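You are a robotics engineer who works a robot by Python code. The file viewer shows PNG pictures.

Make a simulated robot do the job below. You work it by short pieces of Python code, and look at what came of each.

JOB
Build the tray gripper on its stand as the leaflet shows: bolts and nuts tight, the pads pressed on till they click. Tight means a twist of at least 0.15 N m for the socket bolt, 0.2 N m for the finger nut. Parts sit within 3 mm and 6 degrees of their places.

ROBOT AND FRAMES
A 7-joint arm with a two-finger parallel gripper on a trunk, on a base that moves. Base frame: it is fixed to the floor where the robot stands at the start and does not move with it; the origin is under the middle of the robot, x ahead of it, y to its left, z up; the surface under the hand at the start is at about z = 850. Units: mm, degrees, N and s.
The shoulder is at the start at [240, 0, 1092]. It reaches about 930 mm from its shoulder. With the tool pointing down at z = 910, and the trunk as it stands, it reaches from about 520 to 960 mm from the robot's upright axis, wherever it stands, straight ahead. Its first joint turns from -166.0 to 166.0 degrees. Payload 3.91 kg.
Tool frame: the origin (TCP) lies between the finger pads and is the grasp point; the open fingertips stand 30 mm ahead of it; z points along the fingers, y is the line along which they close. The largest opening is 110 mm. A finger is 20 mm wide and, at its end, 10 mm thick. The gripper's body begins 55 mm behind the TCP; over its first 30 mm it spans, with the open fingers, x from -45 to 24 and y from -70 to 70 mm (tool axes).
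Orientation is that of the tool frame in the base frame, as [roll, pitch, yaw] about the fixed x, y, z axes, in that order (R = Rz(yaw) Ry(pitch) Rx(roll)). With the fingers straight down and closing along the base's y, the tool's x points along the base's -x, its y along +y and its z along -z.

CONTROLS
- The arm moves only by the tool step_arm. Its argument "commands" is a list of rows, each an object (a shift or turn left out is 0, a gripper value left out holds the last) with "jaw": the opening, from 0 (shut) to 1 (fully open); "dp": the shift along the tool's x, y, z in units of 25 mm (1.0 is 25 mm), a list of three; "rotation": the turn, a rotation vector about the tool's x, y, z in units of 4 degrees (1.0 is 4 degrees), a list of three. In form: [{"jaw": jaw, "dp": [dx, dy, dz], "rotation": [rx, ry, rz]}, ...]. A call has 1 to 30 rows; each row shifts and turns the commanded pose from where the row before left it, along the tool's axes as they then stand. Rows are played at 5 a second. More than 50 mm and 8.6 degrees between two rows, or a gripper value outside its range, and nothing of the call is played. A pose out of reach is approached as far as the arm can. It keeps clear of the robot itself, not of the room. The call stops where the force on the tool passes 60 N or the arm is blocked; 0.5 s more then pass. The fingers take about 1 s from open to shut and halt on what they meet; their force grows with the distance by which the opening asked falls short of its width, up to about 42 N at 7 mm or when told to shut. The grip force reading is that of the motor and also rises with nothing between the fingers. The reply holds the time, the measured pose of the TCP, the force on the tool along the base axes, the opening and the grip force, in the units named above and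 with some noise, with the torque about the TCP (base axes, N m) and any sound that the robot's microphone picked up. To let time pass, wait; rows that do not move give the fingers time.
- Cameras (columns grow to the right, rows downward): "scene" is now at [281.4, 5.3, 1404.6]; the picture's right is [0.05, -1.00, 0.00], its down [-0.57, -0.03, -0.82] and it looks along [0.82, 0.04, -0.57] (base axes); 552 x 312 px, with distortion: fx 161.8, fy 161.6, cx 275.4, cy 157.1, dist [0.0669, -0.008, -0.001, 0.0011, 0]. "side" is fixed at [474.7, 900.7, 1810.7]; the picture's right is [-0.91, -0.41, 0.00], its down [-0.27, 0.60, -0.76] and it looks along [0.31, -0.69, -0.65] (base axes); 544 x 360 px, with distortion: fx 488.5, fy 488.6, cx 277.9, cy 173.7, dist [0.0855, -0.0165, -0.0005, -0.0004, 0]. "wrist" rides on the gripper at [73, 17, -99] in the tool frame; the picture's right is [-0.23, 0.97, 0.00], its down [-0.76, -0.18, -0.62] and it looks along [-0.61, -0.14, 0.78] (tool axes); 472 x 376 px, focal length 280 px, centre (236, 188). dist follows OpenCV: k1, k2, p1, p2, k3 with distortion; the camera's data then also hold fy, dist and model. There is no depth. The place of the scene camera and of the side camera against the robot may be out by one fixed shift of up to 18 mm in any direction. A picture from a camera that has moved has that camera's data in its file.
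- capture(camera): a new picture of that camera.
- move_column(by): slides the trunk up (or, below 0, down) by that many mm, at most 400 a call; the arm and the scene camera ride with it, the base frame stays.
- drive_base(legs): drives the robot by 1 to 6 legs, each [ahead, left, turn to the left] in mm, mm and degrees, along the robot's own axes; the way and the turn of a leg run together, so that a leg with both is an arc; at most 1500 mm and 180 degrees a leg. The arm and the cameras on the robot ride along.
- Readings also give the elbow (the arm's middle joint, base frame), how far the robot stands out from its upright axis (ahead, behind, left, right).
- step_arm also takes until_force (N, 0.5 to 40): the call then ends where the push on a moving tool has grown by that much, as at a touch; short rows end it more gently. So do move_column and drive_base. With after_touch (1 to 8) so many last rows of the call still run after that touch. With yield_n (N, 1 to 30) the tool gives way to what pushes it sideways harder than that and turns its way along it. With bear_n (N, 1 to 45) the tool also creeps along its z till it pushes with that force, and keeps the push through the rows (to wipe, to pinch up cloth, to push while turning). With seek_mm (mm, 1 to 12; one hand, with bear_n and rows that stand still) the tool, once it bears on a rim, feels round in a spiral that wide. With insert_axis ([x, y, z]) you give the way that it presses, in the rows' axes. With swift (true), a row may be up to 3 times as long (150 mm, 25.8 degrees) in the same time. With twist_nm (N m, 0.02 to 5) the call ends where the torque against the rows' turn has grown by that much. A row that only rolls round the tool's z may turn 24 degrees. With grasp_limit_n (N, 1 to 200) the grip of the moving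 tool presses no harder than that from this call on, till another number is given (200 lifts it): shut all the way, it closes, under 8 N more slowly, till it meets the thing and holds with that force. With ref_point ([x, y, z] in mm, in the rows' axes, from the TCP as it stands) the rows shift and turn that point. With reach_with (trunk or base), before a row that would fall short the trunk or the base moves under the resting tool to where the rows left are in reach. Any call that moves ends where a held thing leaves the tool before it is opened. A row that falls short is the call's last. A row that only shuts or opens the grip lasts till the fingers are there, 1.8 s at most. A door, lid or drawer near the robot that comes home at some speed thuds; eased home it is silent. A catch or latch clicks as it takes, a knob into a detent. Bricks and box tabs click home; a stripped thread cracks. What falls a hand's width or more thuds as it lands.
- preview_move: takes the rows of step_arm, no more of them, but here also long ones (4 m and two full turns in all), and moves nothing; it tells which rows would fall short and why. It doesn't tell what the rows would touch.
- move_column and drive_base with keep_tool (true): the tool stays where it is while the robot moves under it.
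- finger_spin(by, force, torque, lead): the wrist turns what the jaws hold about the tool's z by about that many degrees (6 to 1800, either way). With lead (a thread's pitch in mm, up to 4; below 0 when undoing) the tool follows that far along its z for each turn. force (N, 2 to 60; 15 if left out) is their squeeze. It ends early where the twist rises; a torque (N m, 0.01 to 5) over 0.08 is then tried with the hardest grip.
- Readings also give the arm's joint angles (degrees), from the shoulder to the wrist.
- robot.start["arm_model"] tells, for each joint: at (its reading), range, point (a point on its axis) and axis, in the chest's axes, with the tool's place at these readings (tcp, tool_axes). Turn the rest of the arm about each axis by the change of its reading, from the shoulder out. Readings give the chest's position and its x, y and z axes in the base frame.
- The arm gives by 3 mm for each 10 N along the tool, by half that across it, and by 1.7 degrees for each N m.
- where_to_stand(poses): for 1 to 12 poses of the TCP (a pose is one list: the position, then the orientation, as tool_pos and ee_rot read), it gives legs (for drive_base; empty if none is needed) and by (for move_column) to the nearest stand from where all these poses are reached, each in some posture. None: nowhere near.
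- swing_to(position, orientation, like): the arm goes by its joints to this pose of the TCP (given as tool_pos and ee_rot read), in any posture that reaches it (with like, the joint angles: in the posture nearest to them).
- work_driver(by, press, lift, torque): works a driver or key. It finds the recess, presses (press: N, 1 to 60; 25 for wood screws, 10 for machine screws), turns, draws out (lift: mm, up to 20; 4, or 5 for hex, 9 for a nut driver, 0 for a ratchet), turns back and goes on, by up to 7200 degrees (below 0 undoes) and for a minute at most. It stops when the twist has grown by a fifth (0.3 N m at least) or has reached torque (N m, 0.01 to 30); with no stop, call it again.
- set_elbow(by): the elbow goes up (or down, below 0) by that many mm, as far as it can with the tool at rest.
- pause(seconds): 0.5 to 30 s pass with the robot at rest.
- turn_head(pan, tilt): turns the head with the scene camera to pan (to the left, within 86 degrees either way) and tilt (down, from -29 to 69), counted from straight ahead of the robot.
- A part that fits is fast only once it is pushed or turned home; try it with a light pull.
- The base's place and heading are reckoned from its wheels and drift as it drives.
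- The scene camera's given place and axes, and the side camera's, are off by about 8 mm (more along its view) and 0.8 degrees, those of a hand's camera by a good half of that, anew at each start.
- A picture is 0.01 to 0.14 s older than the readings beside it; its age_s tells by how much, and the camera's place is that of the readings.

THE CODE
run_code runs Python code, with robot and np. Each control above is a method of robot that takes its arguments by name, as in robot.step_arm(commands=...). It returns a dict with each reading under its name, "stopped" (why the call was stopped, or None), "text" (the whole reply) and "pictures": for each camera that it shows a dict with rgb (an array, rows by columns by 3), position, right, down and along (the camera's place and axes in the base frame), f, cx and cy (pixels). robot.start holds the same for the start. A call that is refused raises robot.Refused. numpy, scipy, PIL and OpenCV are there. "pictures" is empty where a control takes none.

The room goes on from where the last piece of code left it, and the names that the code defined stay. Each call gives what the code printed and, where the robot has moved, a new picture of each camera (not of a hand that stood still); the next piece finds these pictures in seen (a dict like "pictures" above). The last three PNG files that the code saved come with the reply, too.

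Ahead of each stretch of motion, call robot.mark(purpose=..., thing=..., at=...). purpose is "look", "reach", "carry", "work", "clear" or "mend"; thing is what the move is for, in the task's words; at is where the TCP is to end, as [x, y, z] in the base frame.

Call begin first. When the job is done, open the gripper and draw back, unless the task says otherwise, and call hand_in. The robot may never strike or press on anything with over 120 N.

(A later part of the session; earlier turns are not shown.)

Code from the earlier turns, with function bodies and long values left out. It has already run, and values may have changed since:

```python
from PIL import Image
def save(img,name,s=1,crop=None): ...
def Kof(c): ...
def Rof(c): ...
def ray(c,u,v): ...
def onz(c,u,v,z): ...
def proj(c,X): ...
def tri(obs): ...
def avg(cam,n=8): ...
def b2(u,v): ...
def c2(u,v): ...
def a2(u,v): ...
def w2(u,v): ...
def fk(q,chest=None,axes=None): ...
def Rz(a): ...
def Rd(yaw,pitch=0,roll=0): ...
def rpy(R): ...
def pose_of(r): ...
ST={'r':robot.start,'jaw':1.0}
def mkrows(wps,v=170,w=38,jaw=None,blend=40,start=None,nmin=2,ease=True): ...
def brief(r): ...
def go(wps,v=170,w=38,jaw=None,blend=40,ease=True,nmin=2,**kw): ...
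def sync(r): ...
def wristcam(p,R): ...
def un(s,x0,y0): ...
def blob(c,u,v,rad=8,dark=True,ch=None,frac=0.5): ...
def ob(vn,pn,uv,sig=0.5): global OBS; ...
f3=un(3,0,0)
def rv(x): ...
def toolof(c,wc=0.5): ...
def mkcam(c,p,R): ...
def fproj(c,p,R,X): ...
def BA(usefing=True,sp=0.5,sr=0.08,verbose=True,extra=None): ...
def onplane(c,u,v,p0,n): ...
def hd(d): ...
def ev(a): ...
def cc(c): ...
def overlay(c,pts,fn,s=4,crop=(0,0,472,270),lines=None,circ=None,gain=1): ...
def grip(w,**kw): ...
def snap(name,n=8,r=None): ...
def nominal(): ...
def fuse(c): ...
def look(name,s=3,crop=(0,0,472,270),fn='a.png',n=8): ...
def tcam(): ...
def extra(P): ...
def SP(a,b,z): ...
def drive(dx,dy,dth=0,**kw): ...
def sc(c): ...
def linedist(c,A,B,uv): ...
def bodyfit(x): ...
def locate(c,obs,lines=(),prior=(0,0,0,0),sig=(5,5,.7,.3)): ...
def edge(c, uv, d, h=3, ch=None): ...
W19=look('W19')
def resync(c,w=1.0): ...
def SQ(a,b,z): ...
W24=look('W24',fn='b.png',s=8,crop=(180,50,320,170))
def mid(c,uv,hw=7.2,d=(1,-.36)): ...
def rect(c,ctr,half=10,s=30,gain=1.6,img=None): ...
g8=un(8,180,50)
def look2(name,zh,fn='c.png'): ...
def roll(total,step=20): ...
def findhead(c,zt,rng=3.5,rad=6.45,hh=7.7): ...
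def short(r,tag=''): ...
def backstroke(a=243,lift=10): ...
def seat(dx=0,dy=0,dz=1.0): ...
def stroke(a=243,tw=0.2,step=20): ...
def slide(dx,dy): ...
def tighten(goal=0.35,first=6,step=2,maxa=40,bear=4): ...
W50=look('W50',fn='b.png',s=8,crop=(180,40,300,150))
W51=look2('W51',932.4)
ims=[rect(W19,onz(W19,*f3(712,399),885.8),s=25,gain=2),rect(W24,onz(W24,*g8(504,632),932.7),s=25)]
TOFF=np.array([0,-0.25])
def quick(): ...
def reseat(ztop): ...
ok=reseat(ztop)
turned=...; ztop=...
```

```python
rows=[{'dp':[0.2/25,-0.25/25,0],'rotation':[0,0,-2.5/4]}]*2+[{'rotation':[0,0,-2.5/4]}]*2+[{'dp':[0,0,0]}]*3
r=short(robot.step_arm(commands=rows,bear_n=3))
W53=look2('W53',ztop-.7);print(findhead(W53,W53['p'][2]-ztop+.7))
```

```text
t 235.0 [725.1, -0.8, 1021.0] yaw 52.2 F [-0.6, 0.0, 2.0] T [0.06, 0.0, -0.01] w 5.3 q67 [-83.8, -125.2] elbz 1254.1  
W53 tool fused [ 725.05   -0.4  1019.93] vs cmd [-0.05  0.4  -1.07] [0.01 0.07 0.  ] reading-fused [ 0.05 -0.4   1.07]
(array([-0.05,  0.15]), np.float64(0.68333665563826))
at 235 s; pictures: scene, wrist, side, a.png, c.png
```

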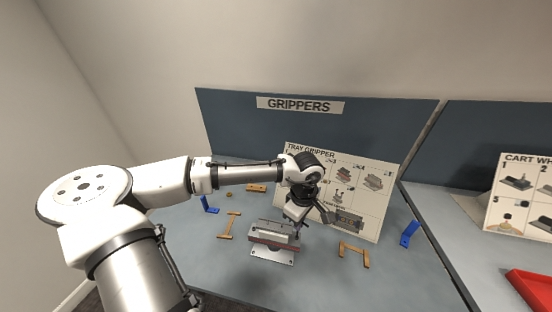

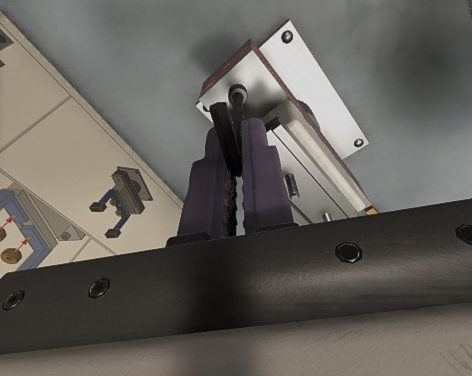

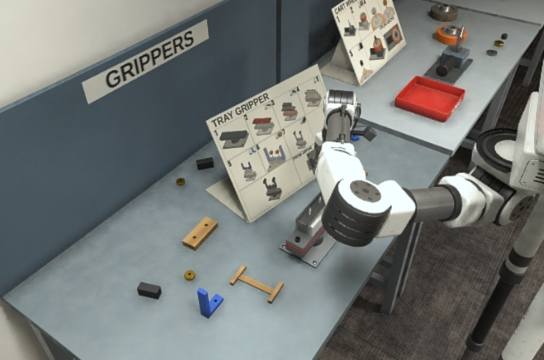

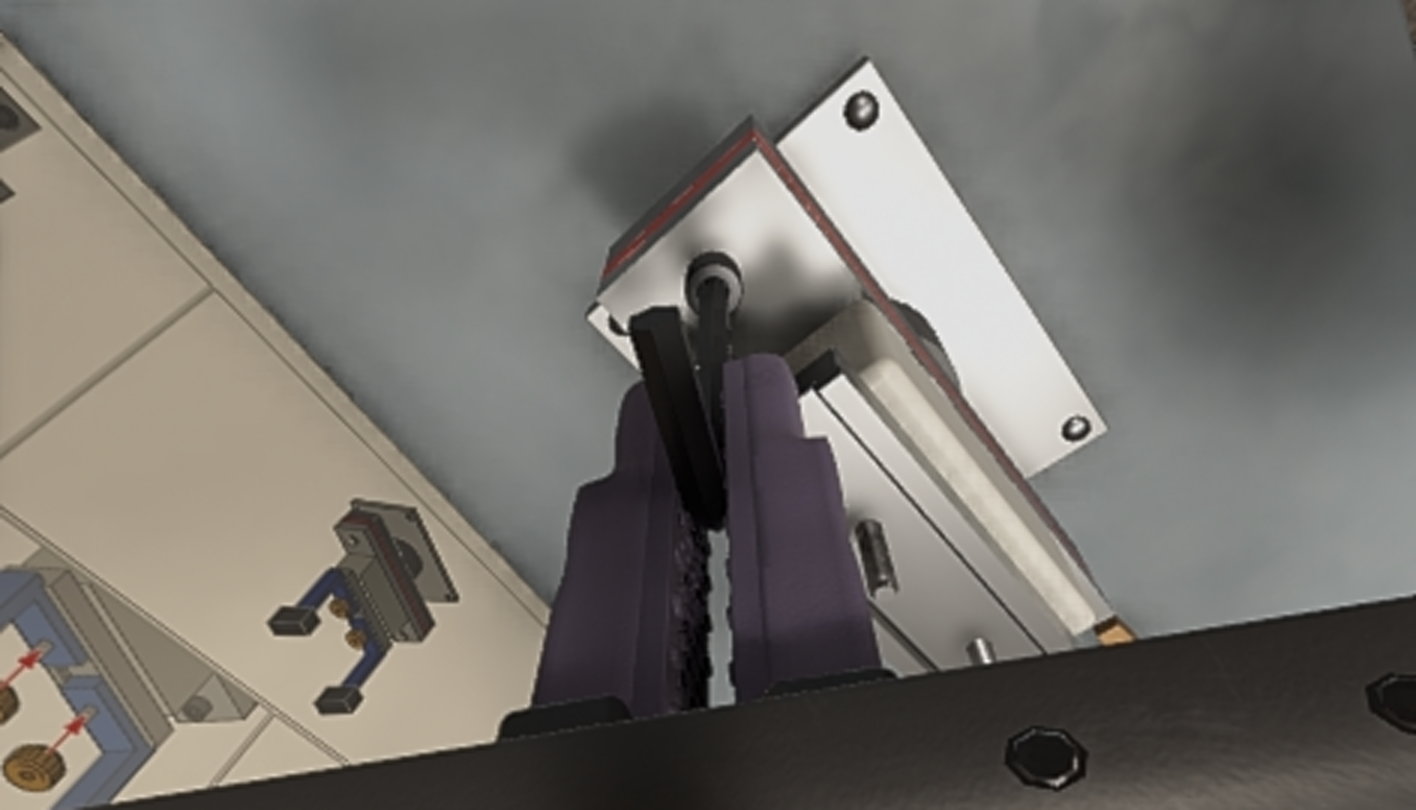

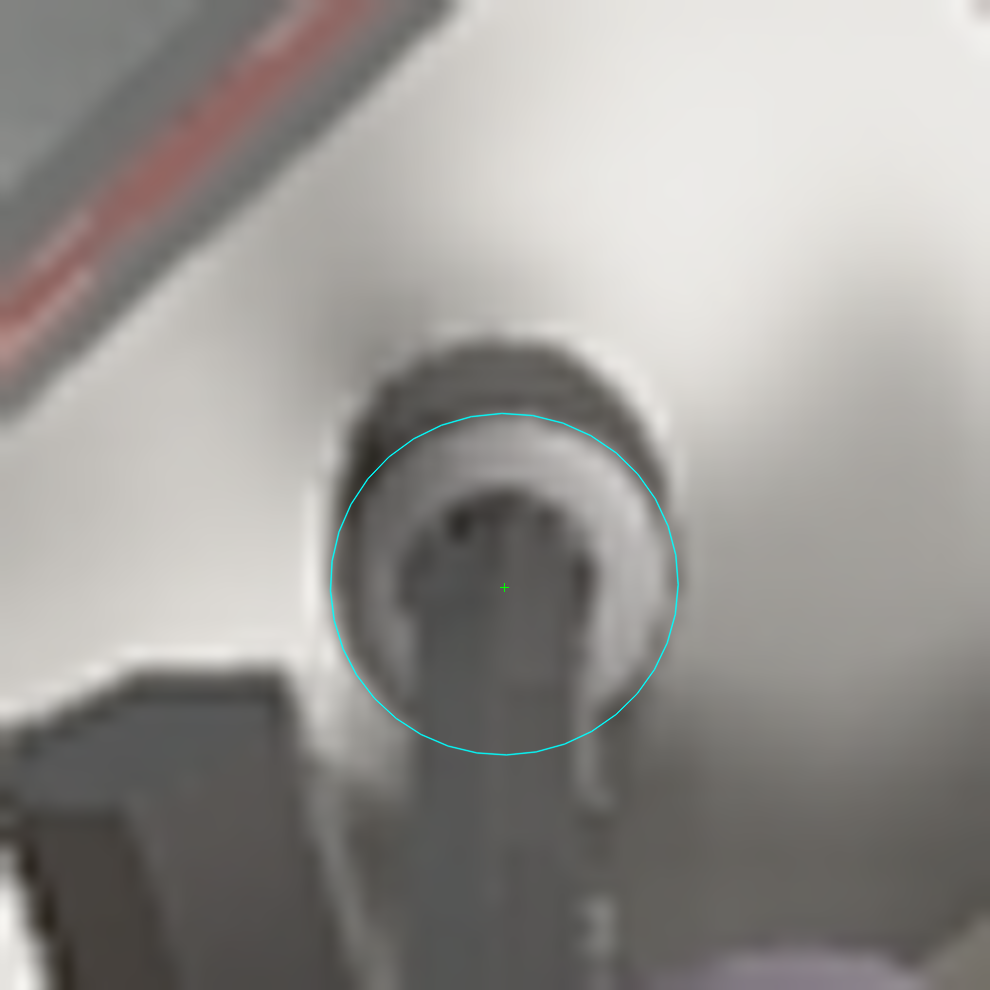

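```python
r=short(robot.step_arm(commands=[{'dp':[0,0,0]}]*2+[{'rotation':[0,0,1]}]*3+roll(236),bear_n=6,twist_nm=0.2))
W54=look2('W54',931);print(findhead(W54,85))
```

```text
t 239.0 [725.8, -2.3, 1014.0] yaw 164.2 F [-0.3, -0.7, 6.0] T [-0.02, 0.03, 0.02] w 5.3 q67 [-105.9, 119.0] elbz 1119.7  
W54 tool fused [ 724.75   -2.09 1014.45] vs cmd [-1.05  0.21  0.45] [ 0.01 -0.08 -0.  ] reading-fused [ 1.05 -0.21 -0.45]
(array([-0.25, -0.25]), np.float64(0.7600588919306427))
at 239 s; pictures: scene, wrist, side, a.png, c.png
```

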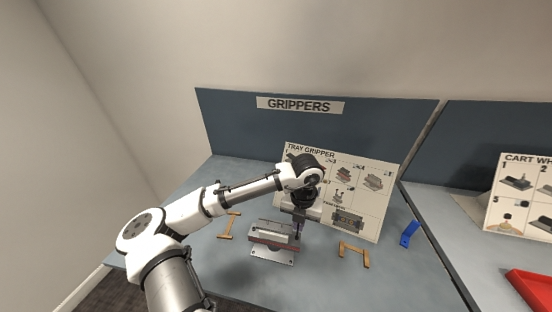

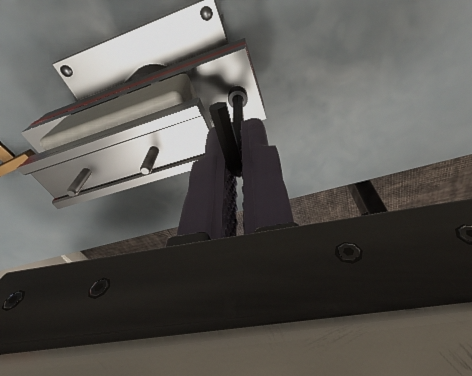

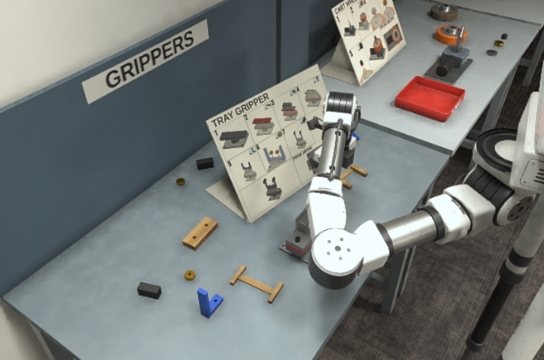

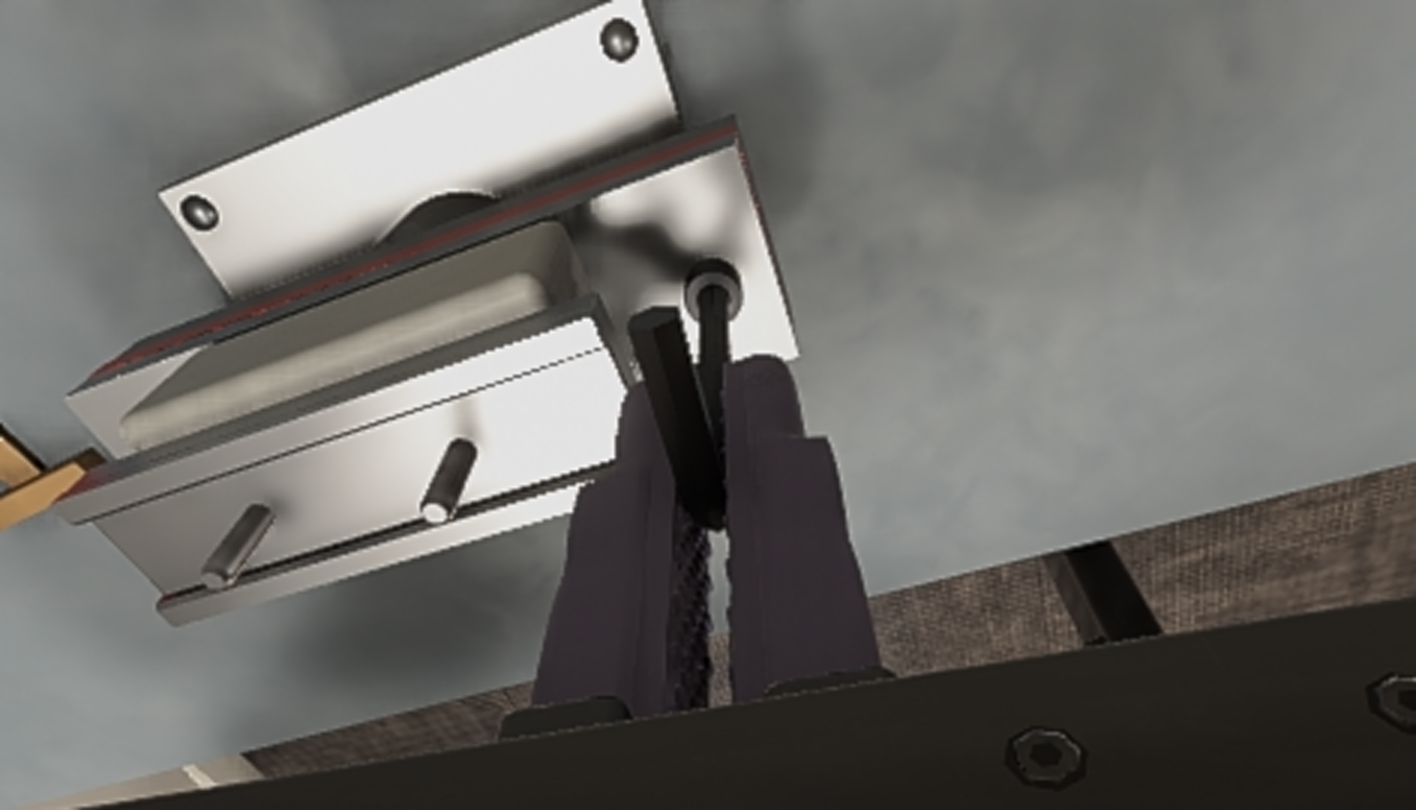

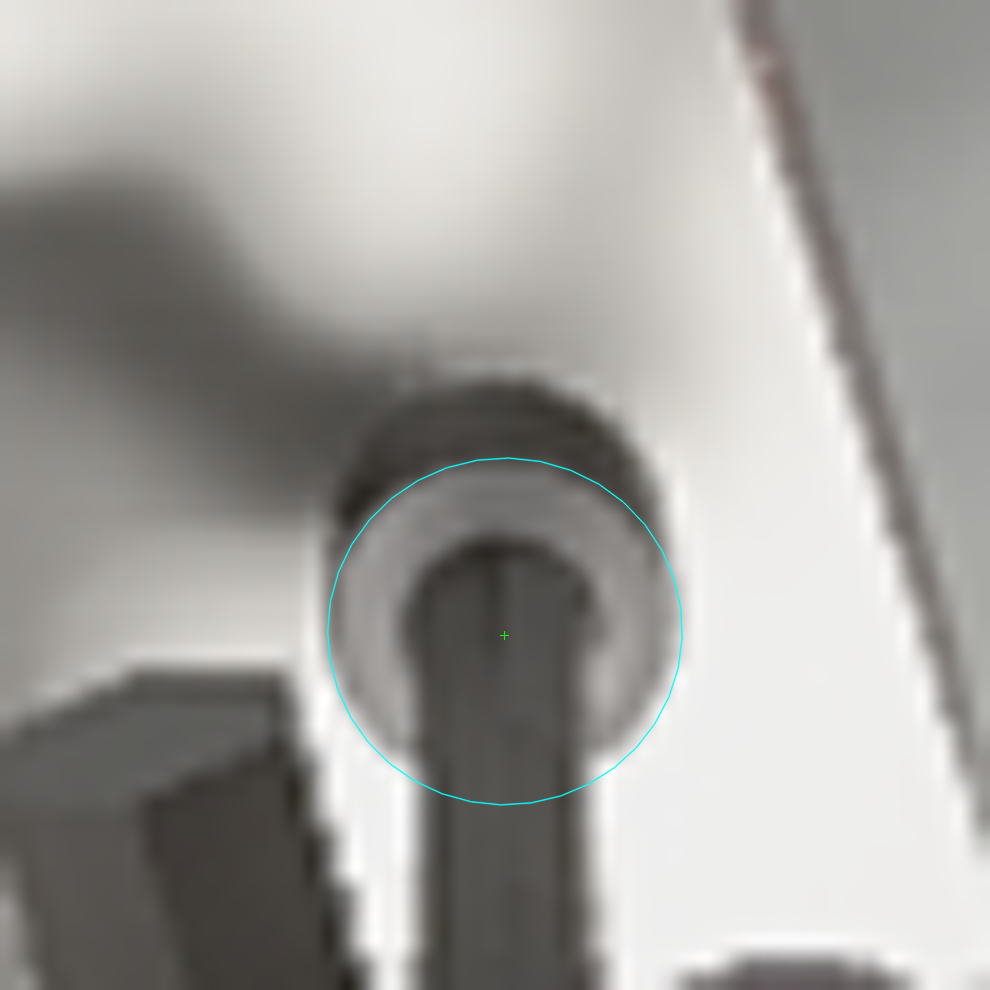

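```python
ztop=930.4;TOFF=np.array([-0.1,-0.15])
for i in range(4):
    backstroke(244)
    if not reseat(ztop): print('not in');break
    r=stroke(244);ztop-=240/360*1.25
    if r['stopped']: break
W55=look2('W55',ztop);print(ztop)
```

```text
back t 242.5 [724.2, -1.2, 1023.0] yaw 48.1 F [0.3, 0.7, 0.2] T [0.0, 0.0, -0.01] w 5.3 q67 [-82.8, -120.2] elbz 1263.7  
  off [-1.  -0.2] 0.72 gap 3.2
aim t 242.9 [725.5, 0.1, 1021.8] yaw 47.9 F [-0.1, -0.3, -0.1] T [0.03, -0.01, 0.03] w 5.3 q67 [-82.7, -120.1] elbz 1260.5  
seat t 244.5 [725.2, -0.4, 1015.3] yaw 48.3 F [0.9, -1.8, 7.6] T [-0.11, -0.01, -0.01] w 5.3 q67 [-82.1, -120.6] elbz 1260.9  
turn t 247.7 [724.8, -0.5, 1014.8] yaw 164.3 F [0.0, -0.1, 4.8] T [0.03, 0.03, 0.0] w 5.3 q67 [-104.6, 119.2] elbz 1124.4  
back t 251.0 [724.3, -0.4, 1021.3] yaw 48.2 F [-1.0, 0.6, -0.4] T [0.02, 0.01, 0.0] w 5.3 q67 [-81.0, -119.7] elbz 1276.0  
  off [0.4  0.35] 0.74 gap 1.8
aim t 251.3 [723.9, -0.7, 1021.4] yaw 48.0 F [-1.4, 0.4, 0.3] T [0.02, 0.01, 0.01] w 5.3 q67 [-80.9, -119.7] elbz 1276.0  
seat t 253.0 [724.6, -0.4, 1015.7] yaw 48.2 F [-0.3, -1.6, 7.4] T [-0.11, 0.0, -0.02] w 5.3 q67 [-80.2, -120.3] elbz 1269.8  
turn t 256.2 [723.9, -0.6, 1013.0] yaw 164.2 F [-0.8, -0.2, 5.3] T [-0.03, 0.04, -0.01] w 5.3 q67 [-103.6, 119.4] elbz 1128.7  
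back t 259.6 [723.9, -0.4, 1020.8] yaw 48.2 F [0.9, -0.2, 0.0] T [-0.04, 0.0, 0.0] w 5.3 q67 [-81.5, -120.1] elbz 1271.1  
  off [-0.75 -0.7 ] 0.76 gap 2.7
aim t 260.1 [725.1, 0.2, 1019.6] yaw 48.0 F [0.4, -0.9, -0.7] T [-0.03, -0.03, -0.01] w 5.3 q67 [-81.4, -119.8] elbz 1268.9  
seat t 261.5 [725.1, -0.2, 1018.0] yaw 47.9 F [-0.4, 0.9, 4.5] T [0.05, 0.01, 0.01] w 5.3 q67 [-81.3, -119.9] elbz 1268.7  
  rim off [0.7 0.1] 0.76
slide t 262.9 [725.9, 0.1, 1017.8] yaw 47.9 F [0.2, 0.0, 2.8] T [0.01, -0.07, 0.02] w 5.3 q67 [-81.3, -120.0] elbz 1269.1  
  rim off [ 0.2 -0.3] 0.72
slide t 264.3 [725.8, 0.1, 1017.8] yaw 47.9 F [0.8, -0.7, 5.3] T [0.03, -0.02, -0.02] w 5.3 q67 [-81.3, -120.0] elbz 1267.7  
not in
W55 tool fused [ 725.79    0.25 1018.06] vs cmd [-0.01  0.15  0.26] [ 0.07 -0.02 -0.02] reading-fused [ 0.01 -0.15 -0.26]
928.7333333333332
at 264 s; pictures: scene, wrist, side, a.png, c.png
```

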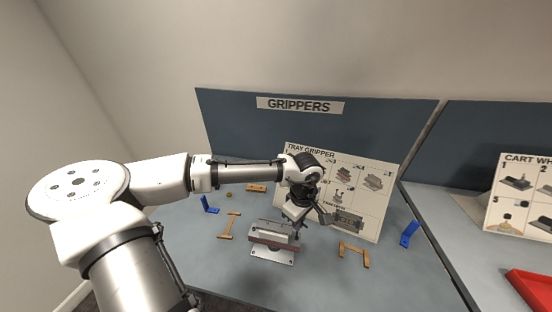

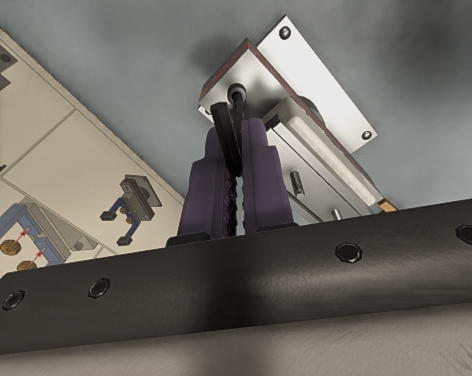

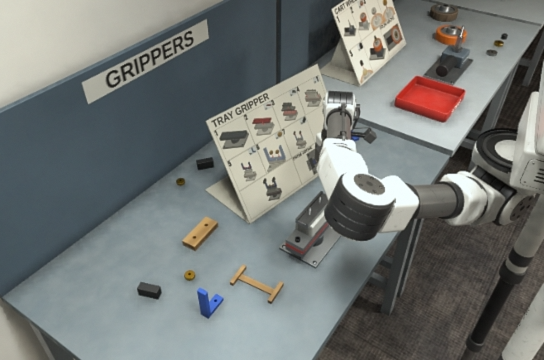

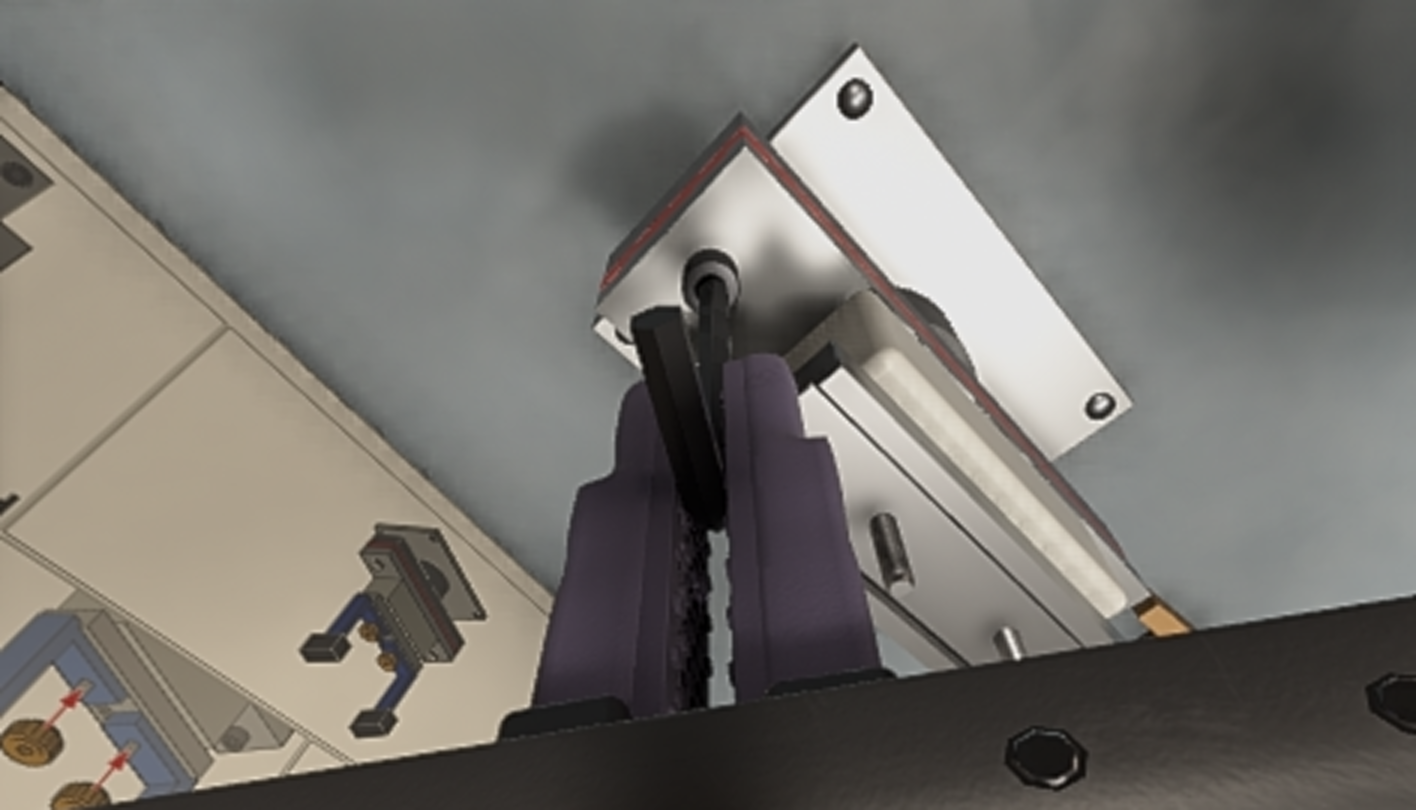

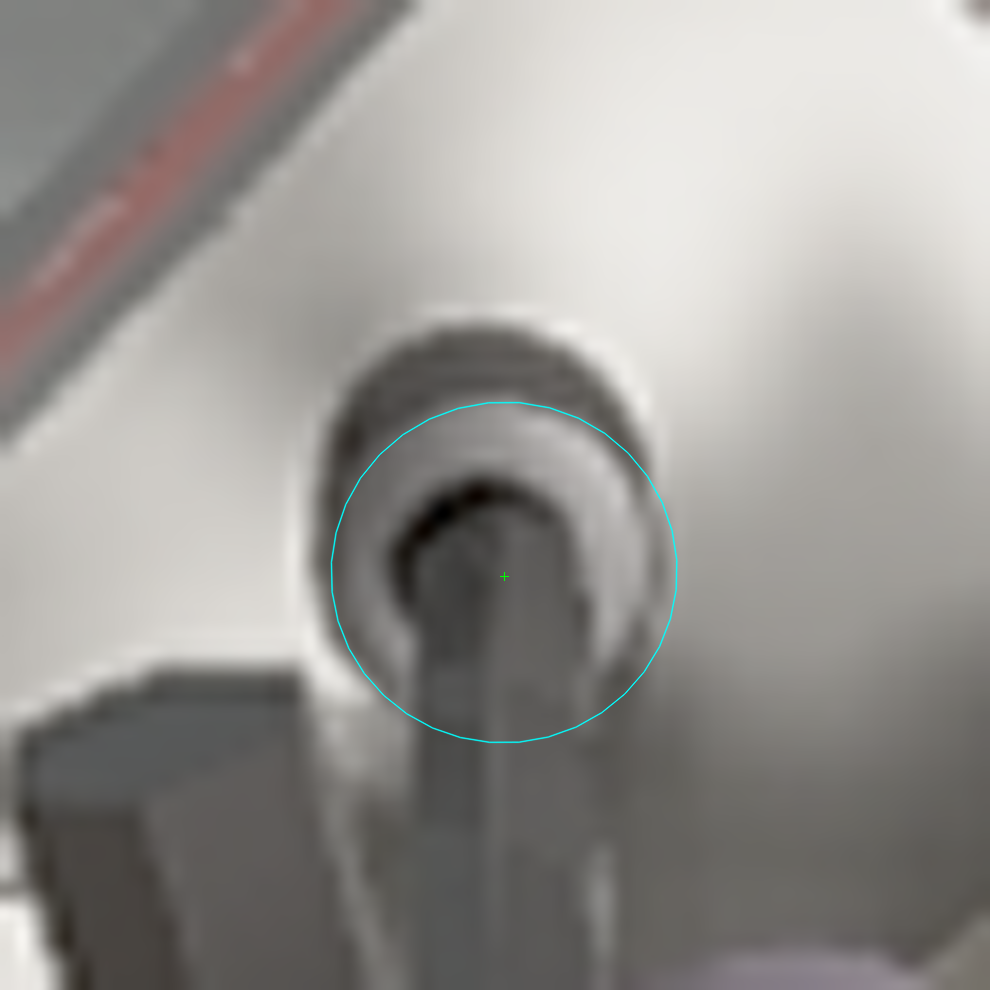

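```python
def slide(dx,dy):
    rows=[{'dp':[dx/50,dy/50,0],'rotation':[0,0,-.6]}]*2+[{'rotation':[0,0,.6]}]*2+[{'dp':[0,0,0]}]*3
    return short(robot.step_arm(commands=rows,bear_n=5),'slide')
r=slide(0.35,-0.6)
if r['tool_pos'][2]<ztop+88.3:
  for i in range(2):
    r=stroke(244);ztop-=240/360*1.25
    if r['stopped']: break
    backstroke(244)
    if not reseat(ztop): print('not in');break
W56=look2('W56',ztop);print(ztop)
```

```text
slide t 265.9 [725.1, -1.9, 1014.2] yaw 47.9 F [0.4, 0.9, 5.1] T [0.04, 0.01, -0.01] w 5.3 q67 [-81.2, -120.8] elbz 1265.9  
turn t 269.2 [724.9, -0.8, 1013.5] yaw 164.3 F [-1.3, 0.3, 4.7] T [0.0, 0.0, 0.0] w 5.3 q67 [-103.9, 119.2] elbz 1129.0  
back t 272.7 [725.0, -2.6, 1021.0] yaw 48.3 F [0.7, -0.5, -0.7] T [-0.01, 0.02, 0.0] w 5.3 q67 [-81.9, -120.6] elbz 1268.9  
  off [-0.85  1.05] 0.77 gap 2.7
aim t 273.3 [725.9, -0.2, 1022.3] yaw 48.1 F [-0.1, -0.1, -0.5] T [-0.03, -0.01, 0.01] w 5.3 q67 [-81.9, -120.3] elbz 1267.4  
seat t 274.7 [725.8, -1.2, 1017.1] yaw 48.1 F [0.3, 0.6, 4.9] T [0.04, 0.0, 0.01] w 5.3 q67 [-81.7, -120.5] elbz 1266.0  
  rim off [ 0.05 -0.3 ] 0.74
not in
W56 tool fused [ 725.73   -0.37 1017.59] vs cmd [-0.07  0.83  0.49] [-0.04  0.02 -0.01] reading-fused [ 0.07 -0.83 -0.49]
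927.8999999999999
at 275 s; pictures: scene, wrist, side, a.png, c.png
```

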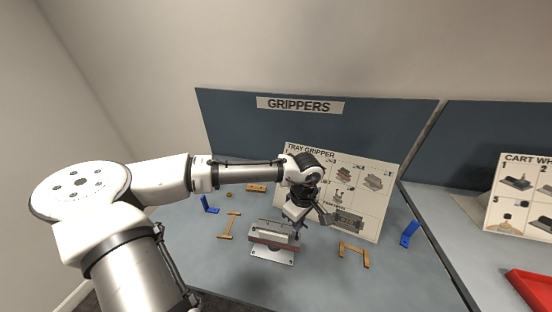

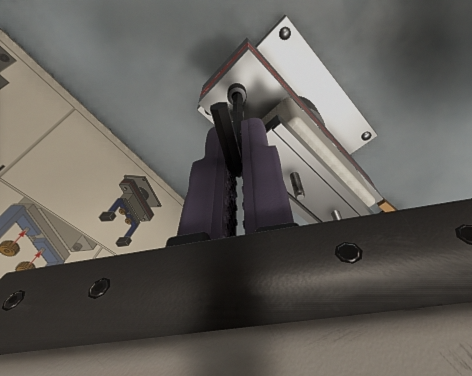

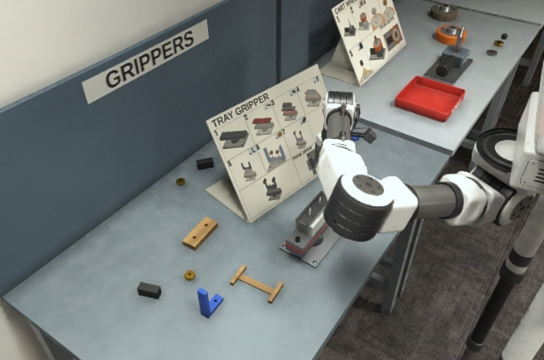

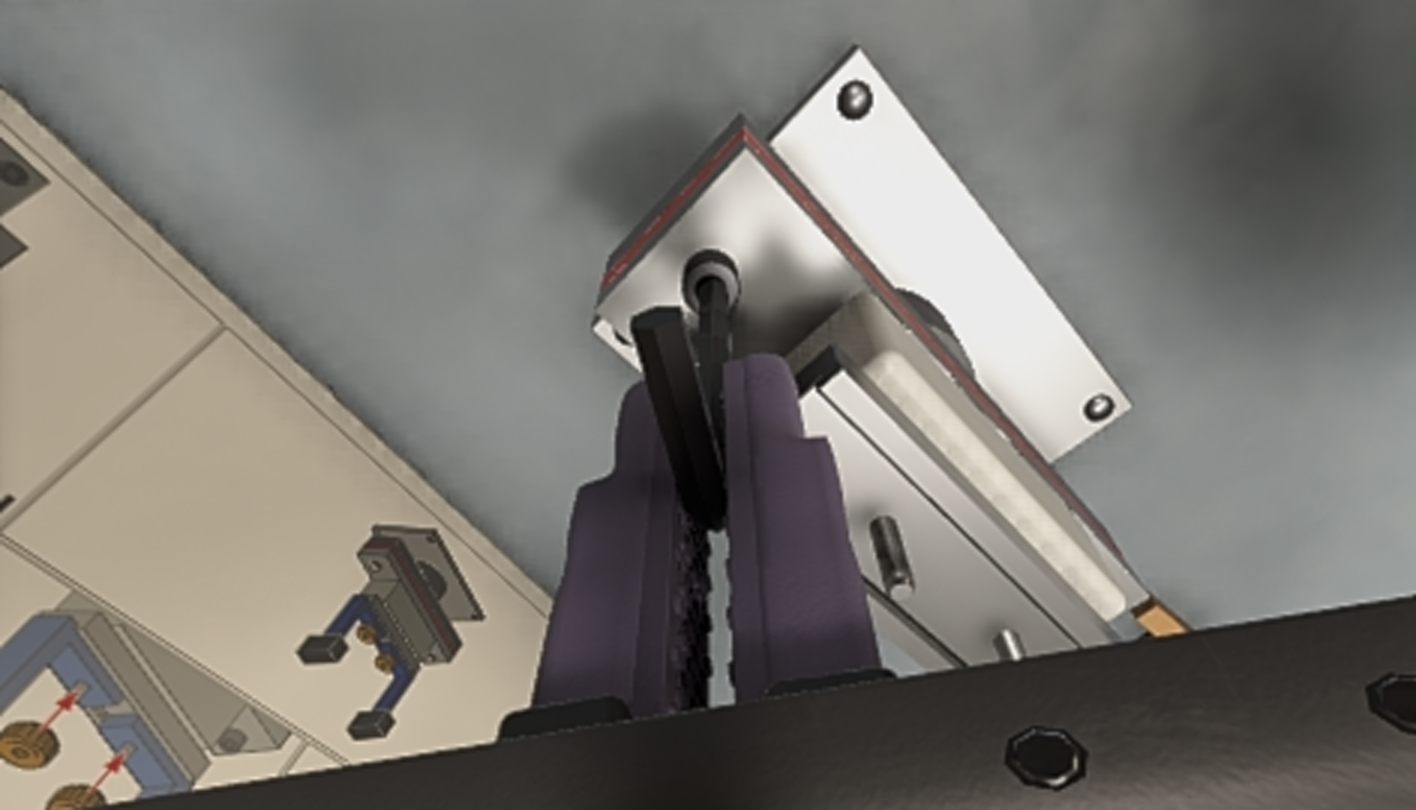

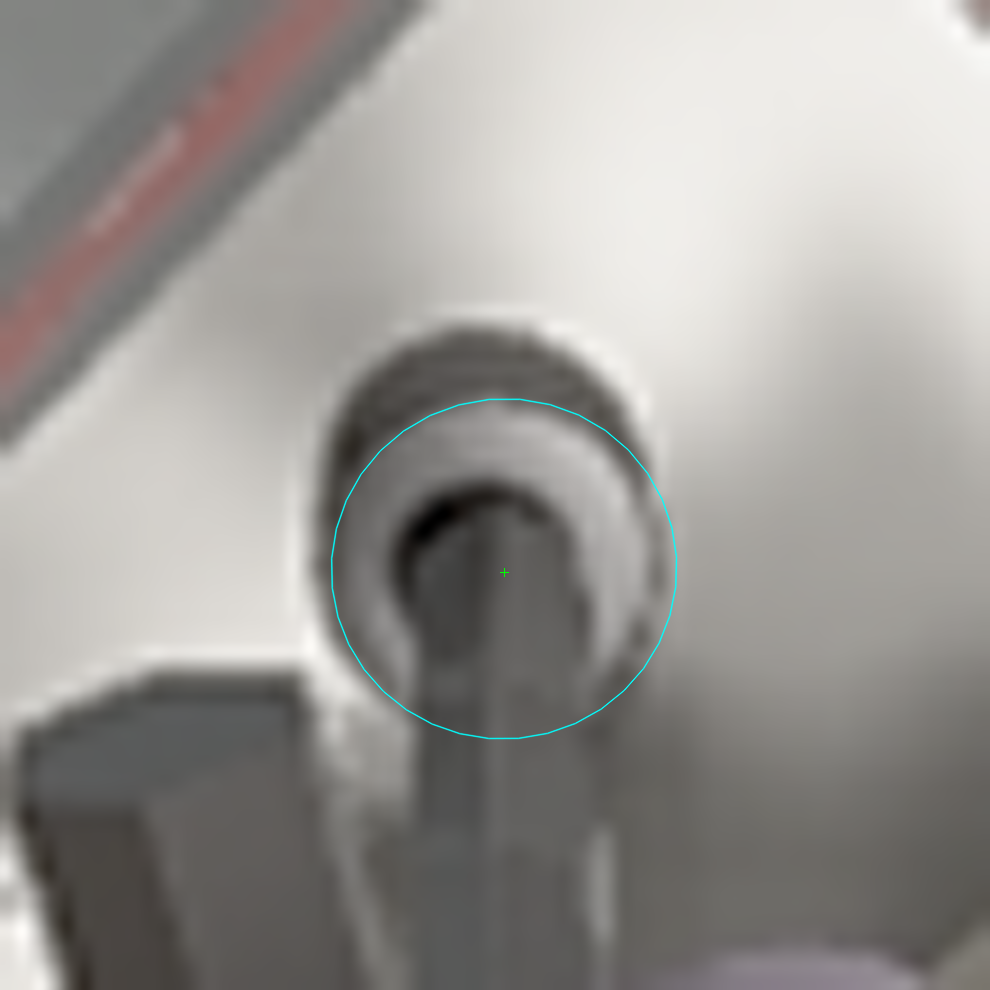

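```python
TOFF=np.array([-0.2,0.2])
r=slide(0.25,-0.65)
if r['tool_pos'][2]<ztop+88.3:
  for i in range(4):
    r=stroke(244,tw=0.12,step=20 if ztop>926.8 else 10);ztop-=240/360*1.25
    if r['stopped']: break
    backstroke(244)
    if not reseat(ztop): print('not in');break
W57=look2('W57',ztop);print(ztop)
```

```text
slide t 276.3 [724.2, -1.0, 1012.7] yaw 47.9 F [0.4, 0.4, 5.4] T [0.01, 0.01, -0.02] w 5.3 q67 [-81.5, -120.8] elbz 1262.2  
turn t 279.6 [725.6, -1.1, 1011.6] yaw 164.1 F [0.1, 0.8, 5.7] T [0.01, -0.01, -0.01] w 5.3 q67 [-103.9, 119.5] elbz 1128.1  
back t 283.0 [726.0, -1.9, 1020.4] yaw 47.9 F [-0.5, -0.4, -0.3] T [-0.01, -0.01, -0.02] w 5.3 q67 [-80.4, -119.6] elbz 1275.1  
  off [-0.2  0.8] 0.77 gap 2.8
aim t 283.5 [724.3, 0.3, 1017.8] yaw 48.0 F [0.4, 0.3, -0.6] T [0.0, -0.02, -0.01] w 5.3 q67 [-80.2, -119.8] elbz 1274.8  
seat t 284.9 [724.4, -0.4, 1017.1] yaw 47.9 F [-1.1, 0.7, 4.9] T [0.07, 0.03, 0.0] w 5.3 q67 [-80.2, -119.9] elbz 1273.7  
  rim off [-0.8  -1.25] 0.79
slide t 286.7 [726.0, -1.2, 1011.4] yaw 48.0 F [-1.8, 0.6, 0.2] T [-0.02, 0.21, 0.01] w 5.3 q67 [-80.3, -120.1] elbz 1271.7  
turn t 289.9 [725.7, -1.7, 1011.4] yaw 164.4 F [-2.3, -1.5, 5.7] T [-0.05, 0.15, -0.01] w 5.3 q67 [-103.2, 119.3] elbz 1132.6  
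back t 293.3 [727.1, -0.5, 1018.3] yaw 48.1 F [1.4, 0.1, -0.5] T [0.03, 0.0, -0.02] w 5.3 q67 [-81.2, -120.1] elbz 1268.9  
  off [0.2 0.4] 0.81 gap 1.7
seat t 294.7 [726.5, -0.7, 1015.6] yaw 48.0 F [1.0, -0.1, 8.0] T [0.07, -0.02, 0.01] w 5.3 q67 [-81.1, -120.2] elbz 1270.5  
  rim off [0.2  0.45] 0.79
slide t 296.3 [724.6, -1.5, 1012.4] yaw 48.4 F [-1.1, 0.9, 5.4] T [-0.02, 0.0, -0.01] w 5.3 q67 [-81.0, -120.8] elbz 1263.8  
turn t 297.5 [724.4, -1.1, 1012.3] yaw 33.0 F [-0.7, 0.5, 0.5] T [0.01, -0.02, 0.01] w 5.3 q67 [-83.5, -106.1] elbz 1249.9 stopped in row 4: the torque grew by the amount asked; the commanded pose is now the measured one 
W57 tool fused [ 724.79   -0.29 1010.91] vs cmd [ 0.39  0.81 -1.39] [ 0.11  0.02 -0.07] reading-fused [-0.39 -0.81  1.39]
925.3999999999997
at 298 s; pictures: scene, wrist, side, a.png, c.png
```

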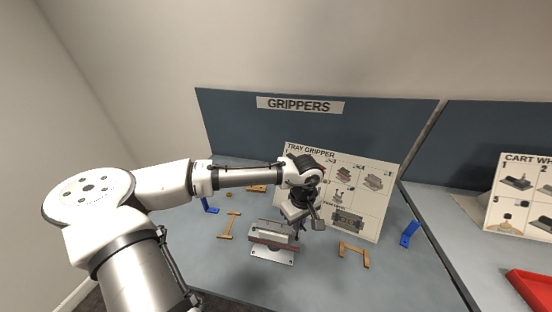

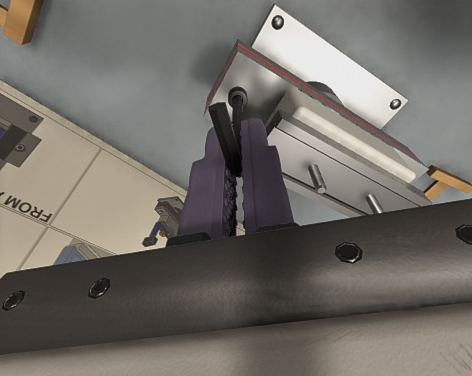

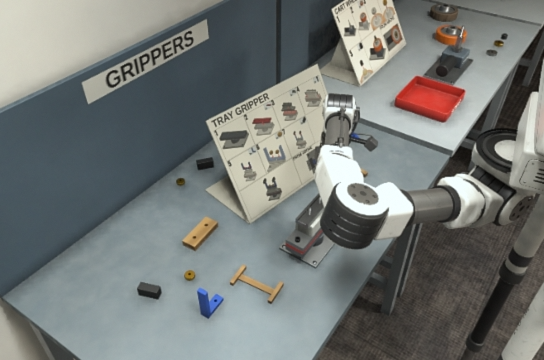

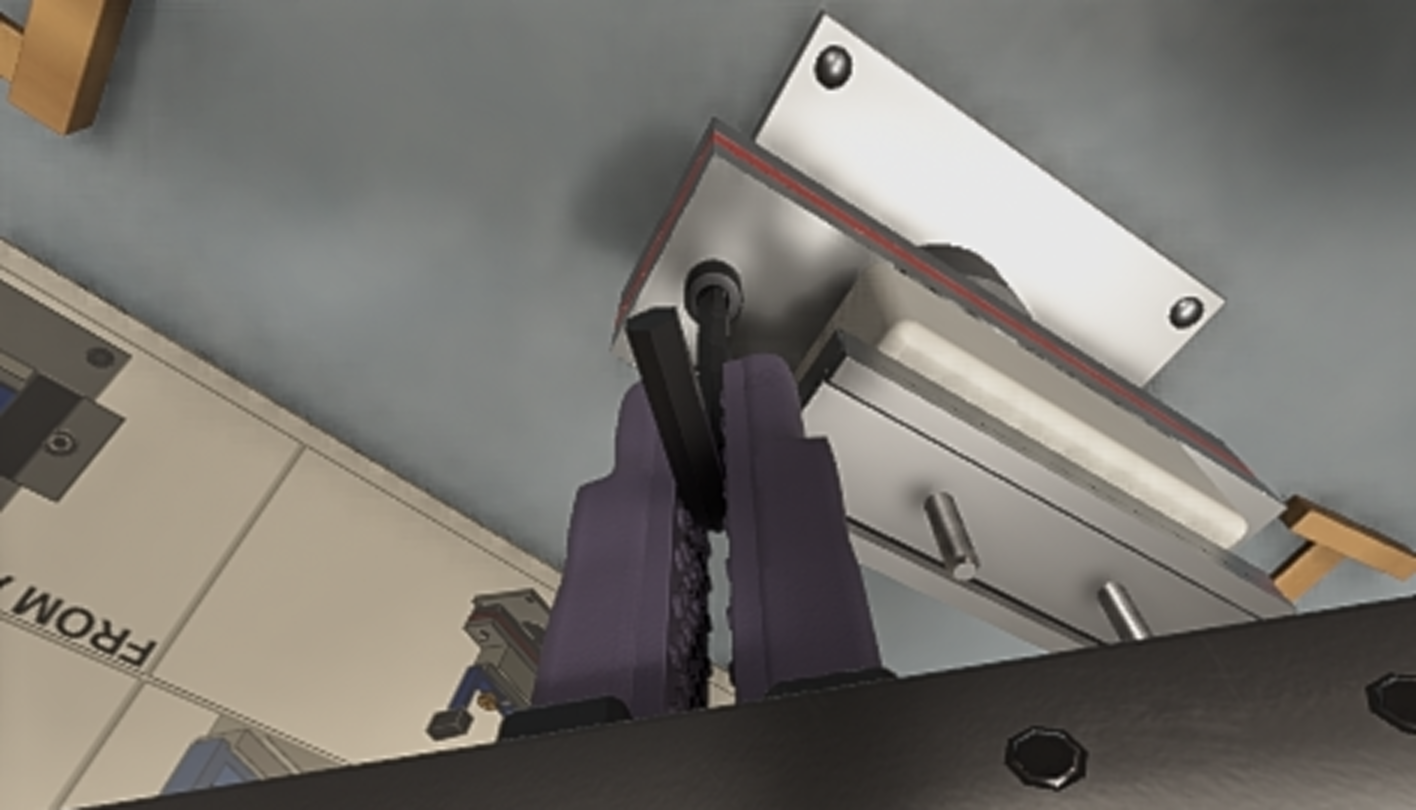

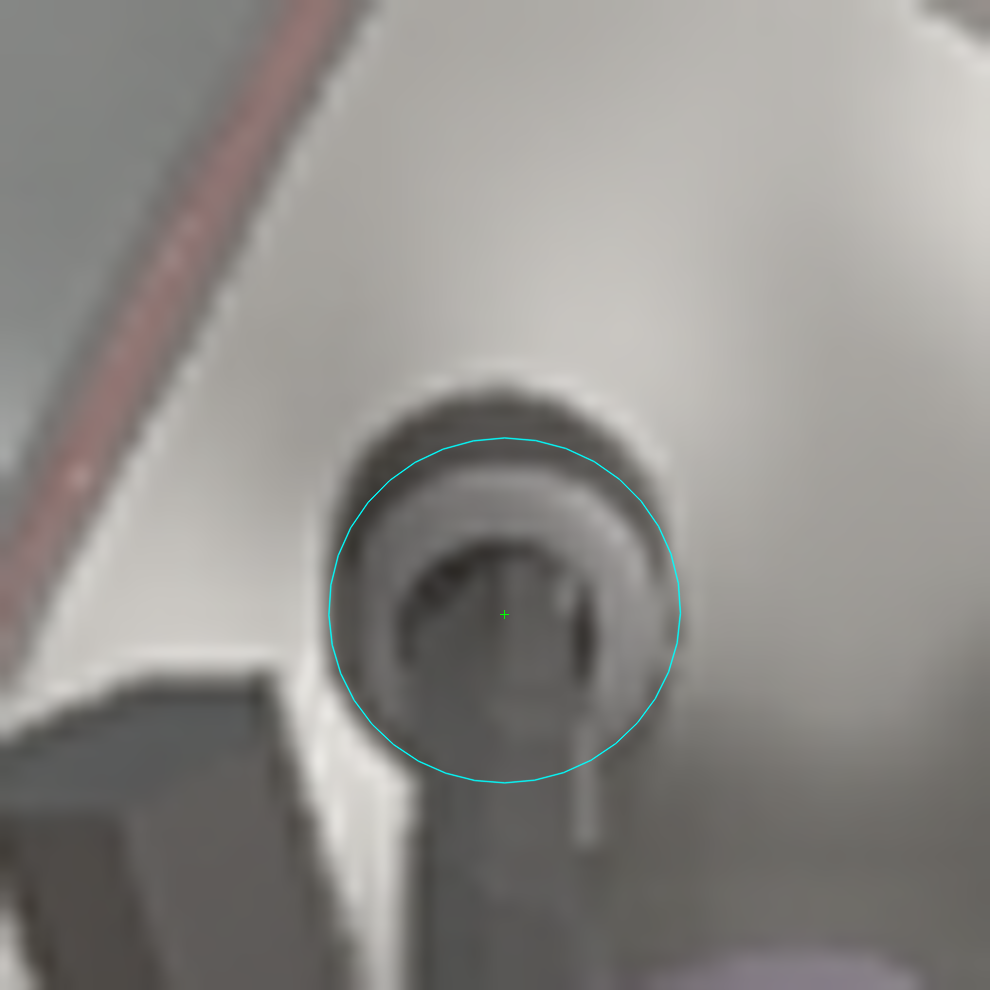

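```python
r=tighten(0.34,first=5,step=2.5)
W58=look2('W58',926)
```

```text
tight t 298.3 [724.2, -1.1, 1012.3] yaw 28.2 F [0.3, 0.8, 5.9] T [0.03, 0.06, 0.01] w 5.3 q67 [-84.0, -101.6] elbz 1247.3  
tight t 299.1 [724.3, -1.0, 1012.3] yaw 23.6 F [0.3, -0.4, 1.6] T [0.02, 0.0, 0.26] w 5.3 q67 [-84.6, -97.1] elbz 1240.3  
tight t 299.7 [724.3, -1.0, 1012.3] yaw 21.2 F [0.0, -0.4, 4.8] T [0.04, 0.03, 0.28] w 5.3 q67 [-84.9, -94.7] elbz 1238.2  
tight t 300.2 [724.3, -1.1, 1012.3] yaw 18.8 F [0.4, 1.2, 3.3] T [0.08, 0.0, 0.31] w 5.3 q67 [-85.3, -92.5] elbz 1238.3  
tight t 300.8 [724.4, -1.3, 1012.3] yaw 16.2 F [-1.0, 4.4, 3.8] T [0.06, 0.08, 0.31] w 5.3 q67 [-85.7, -90.1] elbz 1239.6  
tight t 301.3 [724.4, -1.2, 1012.3] yaw 13.9 F [0.0, 1.7, 5.0] T [0.14, 0.0, 0.35] w 5.4 q67 [-86.0, -87.8] elbz 1237.0  
W58 tool fused [ 724.78   -1.06 1011.24] vs cmd [ 0.38  0.14 -1.06] [ 0.02  0.03 -0.02] reading-fused [-0.38 -0.14  1.06]
at 301 s; pictures: scene, wrist, side, a.png, c.png
```

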